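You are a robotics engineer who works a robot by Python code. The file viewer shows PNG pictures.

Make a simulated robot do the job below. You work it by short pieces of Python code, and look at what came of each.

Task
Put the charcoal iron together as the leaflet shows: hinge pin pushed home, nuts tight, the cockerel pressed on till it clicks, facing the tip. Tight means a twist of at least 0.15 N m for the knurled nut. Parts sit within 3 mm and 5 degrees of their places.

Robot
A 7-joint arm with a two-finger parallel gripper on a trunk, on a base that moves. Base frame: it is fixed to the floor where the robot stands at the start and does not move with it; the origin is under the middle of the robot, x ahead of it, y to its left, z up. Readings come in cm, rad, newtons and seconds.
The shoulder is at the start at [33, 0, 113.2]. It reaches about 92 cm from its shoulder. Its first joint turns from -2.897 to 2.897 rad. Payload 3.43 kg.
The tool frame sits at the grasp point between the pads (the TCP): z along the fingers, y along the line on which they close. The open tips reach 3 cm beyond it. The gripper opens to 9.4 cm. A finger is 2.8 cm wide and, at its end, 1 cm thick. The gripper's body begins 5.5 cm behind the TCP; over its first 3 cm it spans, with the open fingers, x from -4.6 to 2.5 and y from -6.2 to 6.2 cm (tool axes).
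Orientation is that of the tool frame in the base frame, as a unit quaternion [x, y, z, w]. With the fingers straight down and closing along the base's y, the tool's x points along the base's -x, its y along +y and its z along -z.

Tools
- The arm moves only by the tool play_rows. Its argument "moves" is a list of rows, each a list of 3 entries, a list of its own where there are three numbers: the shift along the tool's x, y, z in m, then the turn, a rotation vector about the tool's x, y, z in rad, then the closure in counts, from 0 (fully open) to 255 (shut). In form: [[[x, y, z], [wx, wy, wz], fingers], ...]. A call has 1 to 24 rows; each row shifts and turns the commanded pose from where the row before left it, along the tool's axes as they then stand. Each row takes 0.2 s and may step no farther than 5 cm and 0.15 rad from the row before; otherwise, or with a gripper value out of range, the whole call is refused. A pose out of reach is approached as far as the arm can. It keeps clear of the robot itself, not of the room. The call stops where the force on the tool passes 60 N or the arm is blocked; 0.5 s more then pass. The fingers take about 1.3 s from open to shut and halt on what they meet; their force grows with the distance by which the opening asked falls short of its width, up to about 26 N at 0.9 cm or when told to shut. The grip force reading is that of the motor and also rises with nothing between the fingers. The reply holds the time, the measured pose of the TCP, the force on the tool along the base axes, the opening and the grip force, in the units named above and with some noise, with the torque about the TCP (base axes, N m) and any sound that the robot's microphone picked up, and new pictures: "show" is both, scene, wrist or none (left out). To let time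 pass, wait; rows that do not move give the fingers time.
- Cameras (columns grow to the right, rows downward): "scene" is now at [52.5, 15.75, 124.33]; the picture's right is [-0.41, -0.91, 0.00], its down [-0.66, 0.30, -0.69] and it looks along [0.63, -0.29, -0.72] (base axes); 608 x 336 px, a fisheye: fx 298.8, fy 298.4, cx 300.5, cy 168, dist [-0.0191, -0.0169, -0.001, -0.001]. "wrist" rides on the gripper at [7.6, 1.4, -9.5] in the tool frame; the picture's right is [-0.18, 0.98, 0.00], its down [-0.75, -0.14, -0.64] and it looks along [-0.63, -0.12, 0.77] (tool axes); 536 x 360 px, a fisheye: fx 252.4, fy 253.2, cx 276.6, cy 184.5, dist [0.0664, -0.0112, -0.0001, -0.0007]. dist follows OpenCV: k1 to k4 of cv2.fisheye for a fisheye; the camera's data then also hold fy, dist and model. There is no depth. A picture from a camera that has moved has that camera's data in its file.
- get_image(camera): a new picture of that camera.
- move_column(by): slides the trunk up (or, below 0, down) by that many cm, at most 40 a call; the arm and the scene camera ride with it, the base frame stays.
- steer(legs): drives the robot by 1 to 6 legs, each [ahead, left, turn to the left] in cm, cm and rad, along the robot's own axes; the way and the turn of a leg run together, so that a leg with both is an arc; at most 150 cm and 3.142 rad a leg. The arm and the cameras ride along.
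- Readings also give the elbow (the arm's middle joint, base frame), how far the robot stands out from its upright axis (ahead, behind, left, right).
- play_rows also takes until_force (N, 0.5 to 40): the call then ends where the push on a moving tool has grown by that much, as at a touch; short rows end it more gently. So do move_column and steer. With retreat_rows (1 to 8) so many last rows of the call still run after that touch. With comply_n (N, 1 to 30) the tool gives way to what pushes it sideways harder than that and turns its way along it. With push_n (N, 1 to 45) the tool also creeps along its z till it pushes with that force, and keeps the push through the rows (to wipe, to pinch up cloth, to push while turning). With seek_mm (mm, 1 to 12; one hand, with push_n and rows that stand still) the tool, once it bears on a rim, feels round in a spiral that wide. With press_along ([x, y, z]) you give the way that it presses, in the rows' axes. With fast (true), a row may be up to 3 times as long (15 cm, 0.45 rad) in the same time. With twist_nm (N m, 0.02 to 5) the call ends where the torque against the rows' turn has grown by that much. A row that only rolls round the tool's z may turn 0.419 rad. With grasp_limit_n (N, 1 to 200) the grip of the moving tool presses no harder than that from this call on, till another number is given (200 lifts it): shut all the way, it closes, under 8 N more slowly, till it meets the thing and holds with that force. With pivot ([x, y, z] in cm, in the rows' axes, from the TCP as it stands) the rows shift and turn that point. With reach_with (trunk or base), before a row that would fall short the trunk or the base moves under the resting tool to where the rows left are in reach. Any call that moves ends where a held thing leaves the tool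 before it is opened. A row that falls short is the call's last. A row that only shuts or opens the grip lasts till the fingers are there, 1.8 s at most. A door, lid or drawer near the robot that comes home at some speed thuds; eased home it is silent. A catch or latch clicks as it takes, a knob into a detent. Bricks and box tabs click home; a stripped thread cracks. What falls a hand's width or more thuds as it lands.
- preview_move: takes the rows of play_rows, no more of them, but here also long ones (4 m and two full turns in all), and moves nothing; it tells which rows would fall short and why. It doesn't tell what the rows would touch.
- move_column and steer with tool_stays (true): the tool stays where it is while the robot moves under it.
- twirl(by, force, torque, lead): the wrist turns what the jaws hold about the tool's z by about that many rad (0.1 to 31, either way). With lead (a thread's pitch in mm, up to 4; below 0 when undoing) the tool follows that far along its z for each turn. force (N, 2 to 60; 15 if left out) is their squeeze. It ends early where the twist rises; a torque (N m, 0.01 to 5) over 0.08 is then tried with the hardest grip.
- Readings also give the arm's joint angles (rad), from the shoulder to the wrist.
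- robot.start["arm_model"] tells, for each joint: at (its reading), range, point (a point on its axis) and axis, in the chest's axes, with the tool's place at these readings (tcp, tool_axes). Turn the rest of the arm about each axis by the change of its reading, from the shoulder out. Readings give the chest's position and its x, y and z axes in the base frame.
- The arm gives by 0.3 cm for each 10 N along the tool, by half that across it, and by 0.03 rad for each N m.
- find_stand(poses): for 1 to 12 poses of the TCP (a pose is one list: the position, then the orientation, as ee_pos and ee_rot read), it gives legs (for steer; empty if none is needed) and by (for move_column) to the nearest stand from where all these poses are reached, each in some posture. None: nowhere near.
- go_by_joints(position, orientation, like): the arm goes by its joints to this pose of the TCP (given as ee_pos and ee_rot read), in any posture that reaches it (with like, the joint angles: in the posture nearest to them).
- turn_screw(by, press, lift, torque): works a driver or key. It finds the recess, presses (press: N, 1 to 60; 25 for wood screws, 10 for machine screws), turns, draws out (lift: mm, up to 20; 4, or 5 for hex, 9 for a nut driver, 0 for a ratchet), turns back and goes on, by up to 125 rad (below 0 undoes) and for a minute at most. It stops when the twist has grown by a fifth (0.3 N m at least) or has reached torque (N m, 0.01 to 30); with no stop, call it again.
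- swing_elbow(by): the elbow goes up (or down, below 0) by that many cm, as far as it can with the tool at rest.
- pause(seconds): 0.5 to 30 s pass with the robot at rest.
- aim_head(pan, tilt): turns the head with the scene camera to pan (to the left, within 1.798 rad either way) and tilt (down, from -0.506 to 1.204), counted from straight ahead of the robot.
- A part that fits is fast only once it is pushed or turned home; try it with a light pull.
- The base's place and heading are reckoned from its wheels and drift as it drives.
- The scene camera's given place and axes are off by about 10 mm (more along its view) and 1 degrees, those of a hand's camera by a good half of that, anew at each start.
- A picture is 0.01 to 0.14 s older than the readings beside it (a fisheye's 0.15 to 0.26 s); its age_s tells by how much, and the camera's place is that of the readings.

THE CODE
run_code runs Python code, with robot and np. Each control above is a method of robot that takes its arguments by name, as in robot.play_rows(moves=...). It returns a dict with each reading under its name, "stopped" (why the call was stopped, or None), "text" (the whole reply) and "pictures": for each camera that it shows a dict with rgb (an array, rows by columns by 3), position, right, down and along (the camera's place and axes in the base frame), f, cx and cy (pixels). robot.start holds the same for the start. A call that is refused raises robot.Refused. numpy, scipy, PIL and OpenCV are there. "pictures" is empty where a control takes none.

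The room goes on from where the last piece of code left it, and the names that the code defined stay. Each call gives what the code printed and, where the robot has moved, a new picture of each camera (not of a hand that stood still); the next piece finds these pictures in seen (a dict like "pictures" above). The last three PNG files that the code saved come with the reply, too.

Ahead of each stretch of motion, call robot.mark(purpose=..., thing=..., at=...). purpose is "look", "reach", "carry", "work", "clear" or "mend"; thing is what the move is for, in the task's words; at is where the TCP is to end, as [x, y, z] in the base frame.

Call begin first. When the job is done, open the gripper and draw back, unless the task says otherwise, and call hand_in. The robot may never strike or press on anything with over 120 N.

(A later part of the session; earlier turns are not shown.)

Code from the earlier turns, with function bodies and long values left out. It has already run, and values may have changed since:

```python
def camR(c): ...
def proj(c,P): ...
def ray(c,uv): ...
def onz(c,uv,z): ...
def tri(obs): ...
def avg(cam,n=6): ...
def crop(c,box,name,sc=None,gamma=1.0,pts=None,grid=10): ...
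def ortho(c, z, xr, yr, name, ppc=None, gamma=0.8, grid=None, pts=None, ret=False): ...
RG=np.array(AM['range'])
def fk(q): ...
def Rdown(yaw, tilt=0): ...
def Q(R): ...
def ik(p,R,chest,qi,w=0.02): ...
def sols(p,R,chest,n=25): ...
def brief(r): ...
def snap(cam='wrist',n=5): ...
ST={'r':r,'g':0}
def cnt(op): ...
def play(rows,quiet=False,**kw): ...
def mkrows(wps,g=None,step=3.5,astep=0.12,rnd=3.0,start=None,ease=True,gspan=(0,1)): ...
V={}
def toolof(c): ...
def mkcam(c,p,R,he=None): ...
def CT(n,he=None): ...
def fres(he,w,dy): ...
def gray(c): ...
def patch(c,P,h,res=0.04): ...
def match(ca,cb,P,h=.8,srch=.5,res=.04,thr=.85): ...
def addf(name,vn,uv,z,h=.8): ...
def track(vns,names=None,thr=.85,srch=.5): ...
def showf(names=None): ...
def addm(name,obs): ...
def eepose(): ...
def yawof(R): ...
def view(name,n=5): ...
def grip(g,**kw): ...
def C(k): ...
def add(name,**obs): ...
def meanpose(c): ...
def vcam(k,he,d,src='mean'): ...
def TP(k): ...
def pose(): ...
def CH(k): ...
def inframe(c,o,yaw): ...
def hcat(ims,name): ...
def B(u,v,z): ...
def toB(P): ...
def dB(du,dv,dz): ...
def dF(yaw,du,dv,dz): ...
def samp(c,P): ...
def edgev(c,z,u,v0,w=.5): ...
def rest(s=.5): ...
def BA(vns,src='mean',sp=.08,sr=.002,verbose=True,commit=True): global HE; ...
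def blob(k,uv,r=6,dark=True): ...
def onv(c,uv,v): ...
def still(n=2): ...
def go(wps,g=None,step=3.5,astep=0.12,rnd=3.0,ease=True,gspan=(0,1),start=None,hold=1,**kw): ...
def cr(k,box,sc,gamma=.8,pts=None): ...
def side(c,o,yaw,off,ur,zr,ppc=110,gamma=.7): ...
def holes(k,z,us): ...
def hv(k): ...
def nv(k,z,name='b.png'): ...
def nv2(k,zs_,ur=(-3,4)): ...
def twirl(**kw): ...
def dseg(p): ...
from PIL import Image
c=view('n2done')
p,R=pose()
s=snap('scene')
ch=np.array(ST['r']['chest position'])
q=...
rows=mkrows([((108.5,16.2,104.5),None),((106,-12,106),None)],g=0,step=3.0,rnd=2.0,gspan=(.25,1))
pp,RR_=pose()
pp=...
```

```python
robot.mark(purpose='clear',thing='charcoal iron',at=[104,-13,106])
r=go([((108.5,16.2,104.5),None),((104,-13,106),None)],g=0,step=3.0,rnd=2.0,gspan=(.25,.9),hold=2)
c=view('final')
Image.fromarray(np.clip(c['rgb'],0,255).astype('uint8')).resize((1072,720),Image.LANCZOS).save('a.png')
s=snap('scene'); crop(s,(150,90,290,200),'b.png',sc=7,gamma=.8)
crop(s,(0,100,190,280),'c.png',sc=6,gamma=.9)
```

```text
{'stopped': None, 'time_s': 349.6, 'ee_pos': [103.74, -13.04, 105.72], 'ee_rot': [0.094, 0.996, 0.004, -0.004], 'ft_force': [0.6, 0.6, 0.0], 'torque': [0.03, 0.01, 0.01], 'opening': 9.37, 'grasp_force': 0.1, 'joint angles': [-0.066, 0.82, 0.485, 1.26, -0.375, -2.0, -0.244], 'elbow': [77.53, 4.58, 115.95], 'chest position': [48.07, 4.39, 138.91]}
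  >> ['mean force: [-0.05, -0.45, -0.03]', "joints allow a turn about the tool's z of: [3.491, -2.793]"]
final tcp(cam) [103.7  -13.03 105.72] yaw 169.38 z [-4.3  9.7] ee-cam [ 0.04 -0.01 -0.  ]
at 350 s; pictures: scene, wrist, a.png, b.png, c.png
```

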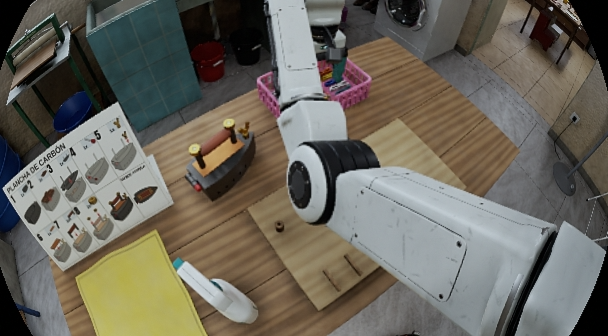

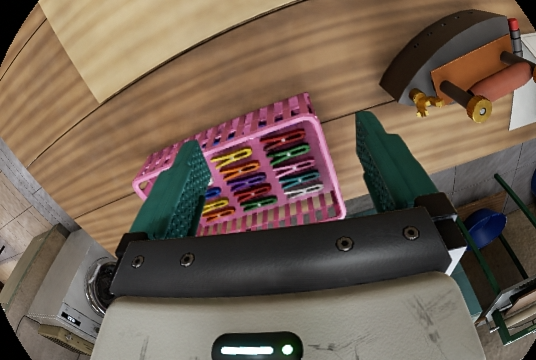

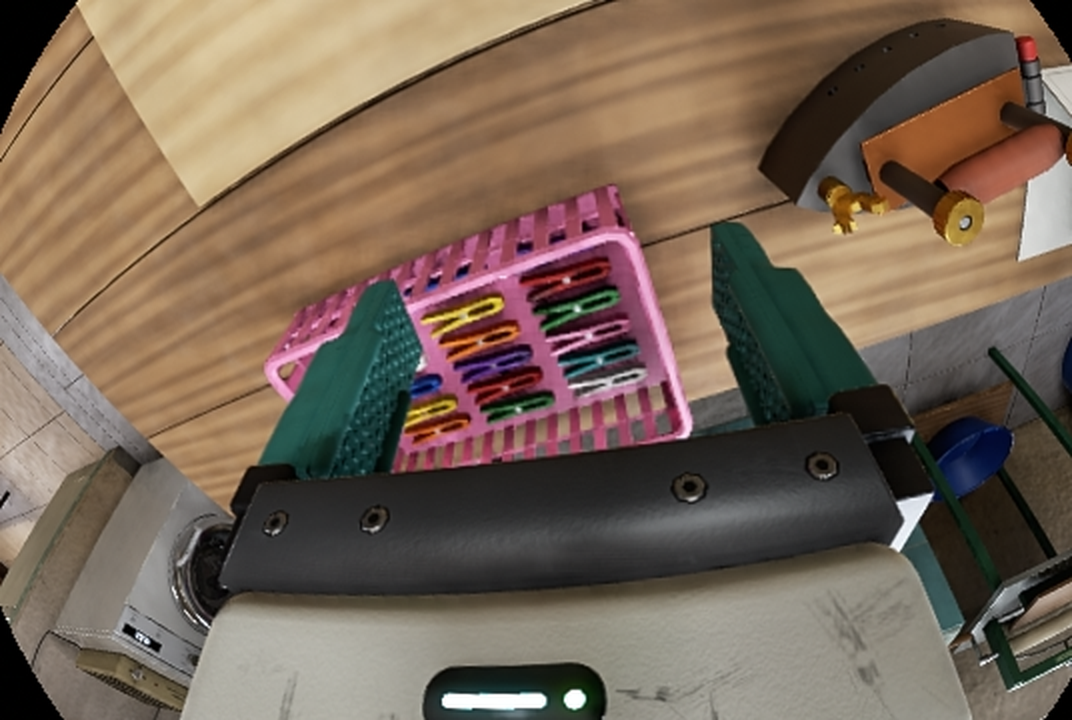

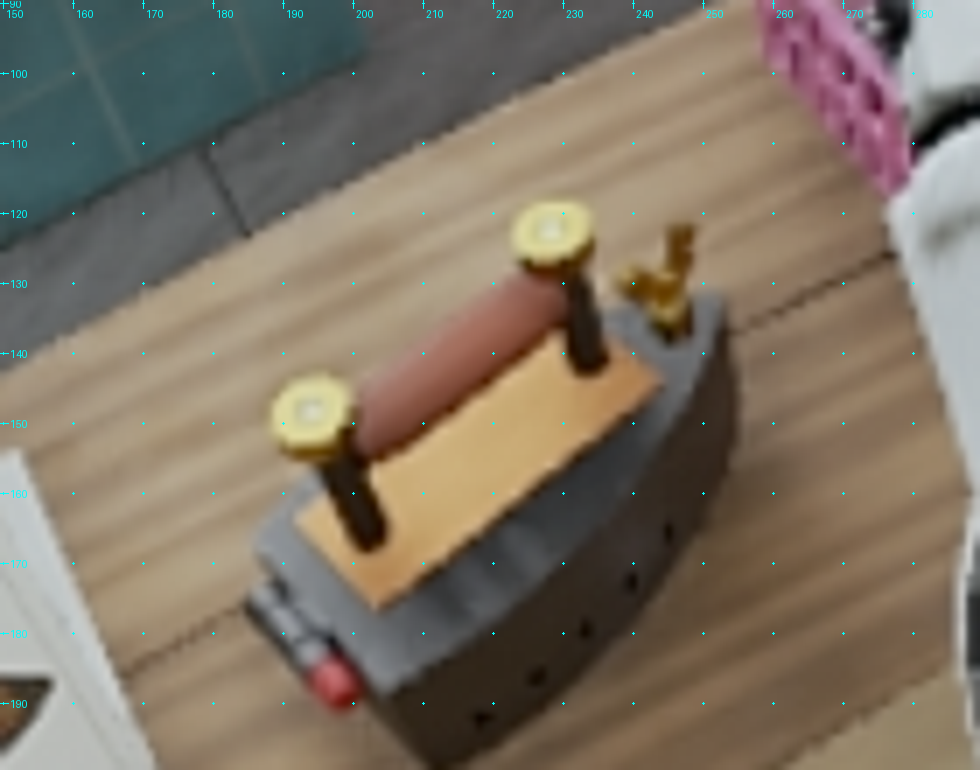

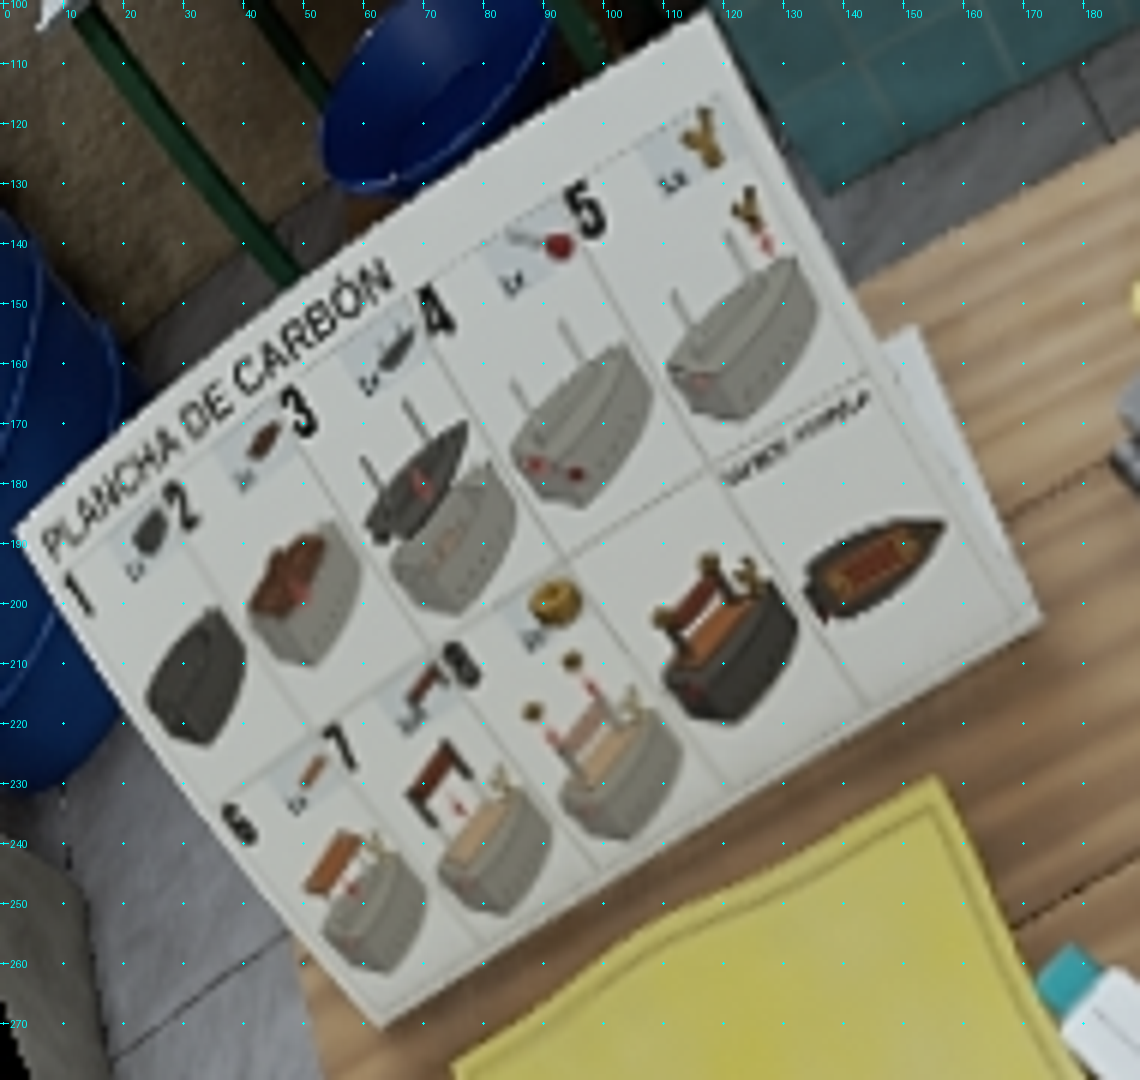

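```python
crop(c,(370,0,536,140),'a.png',sc=7,gamma=.7)
crop(s,(240,180,400,315),'b.png',sc=6,gamma=.7)
crop(V['n2done'],(380,10,536,310),'c.png',sc=4,gamma=.9)
Image.open('c.png').rotate(180).save('c.png')
```

```text
at 350 s; pictures: a.png, b.png, c.png
```

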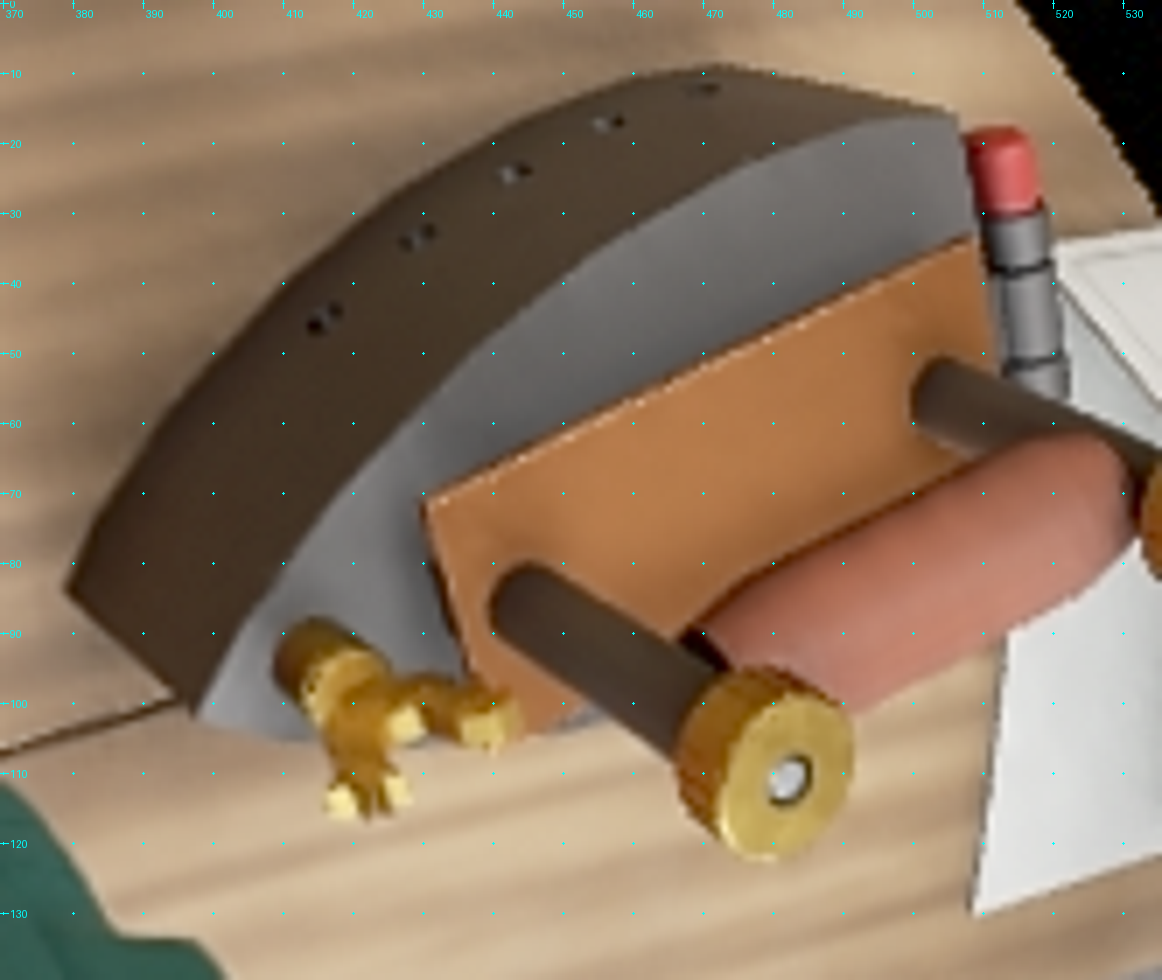

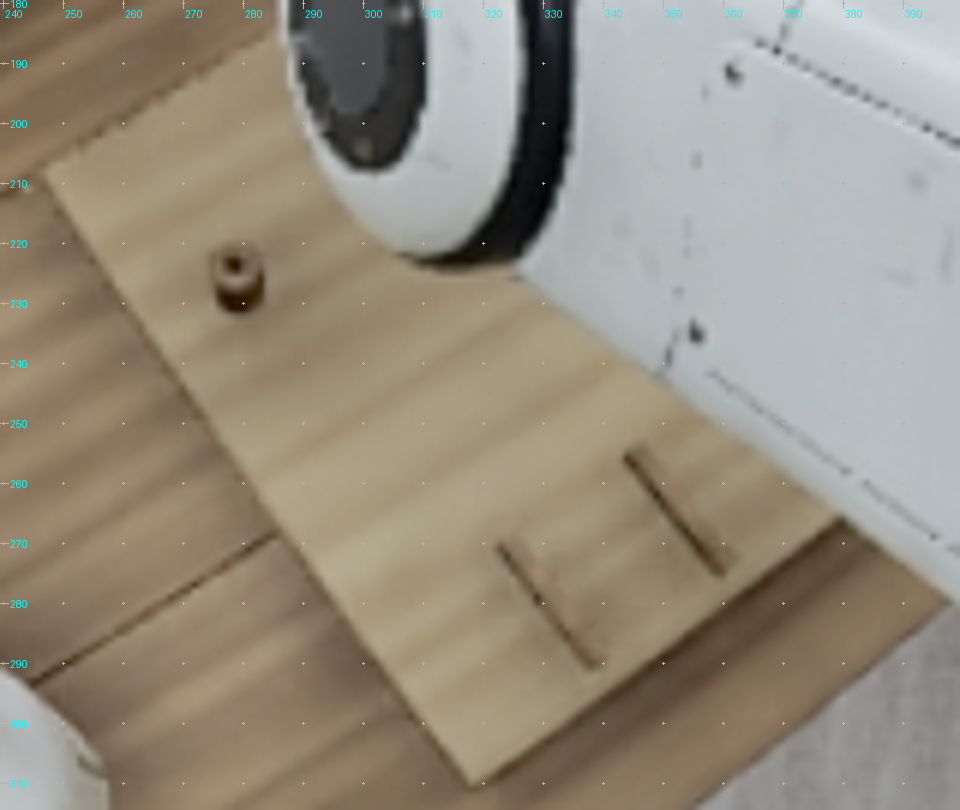

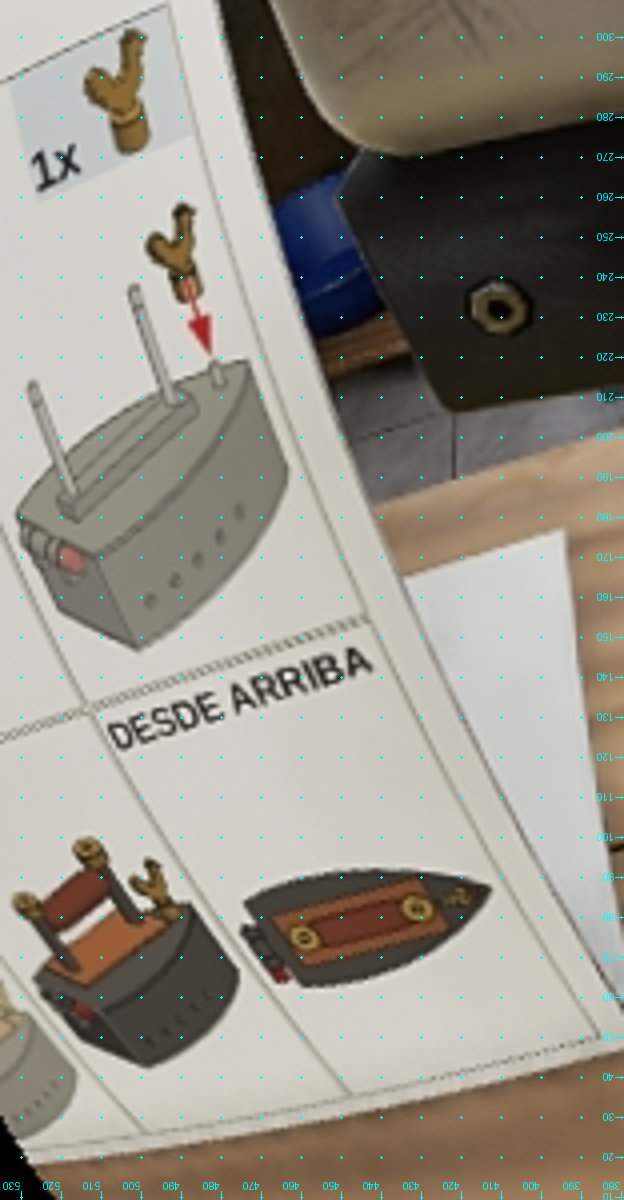

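Request:
hand_in()

```text
Handed in.
```

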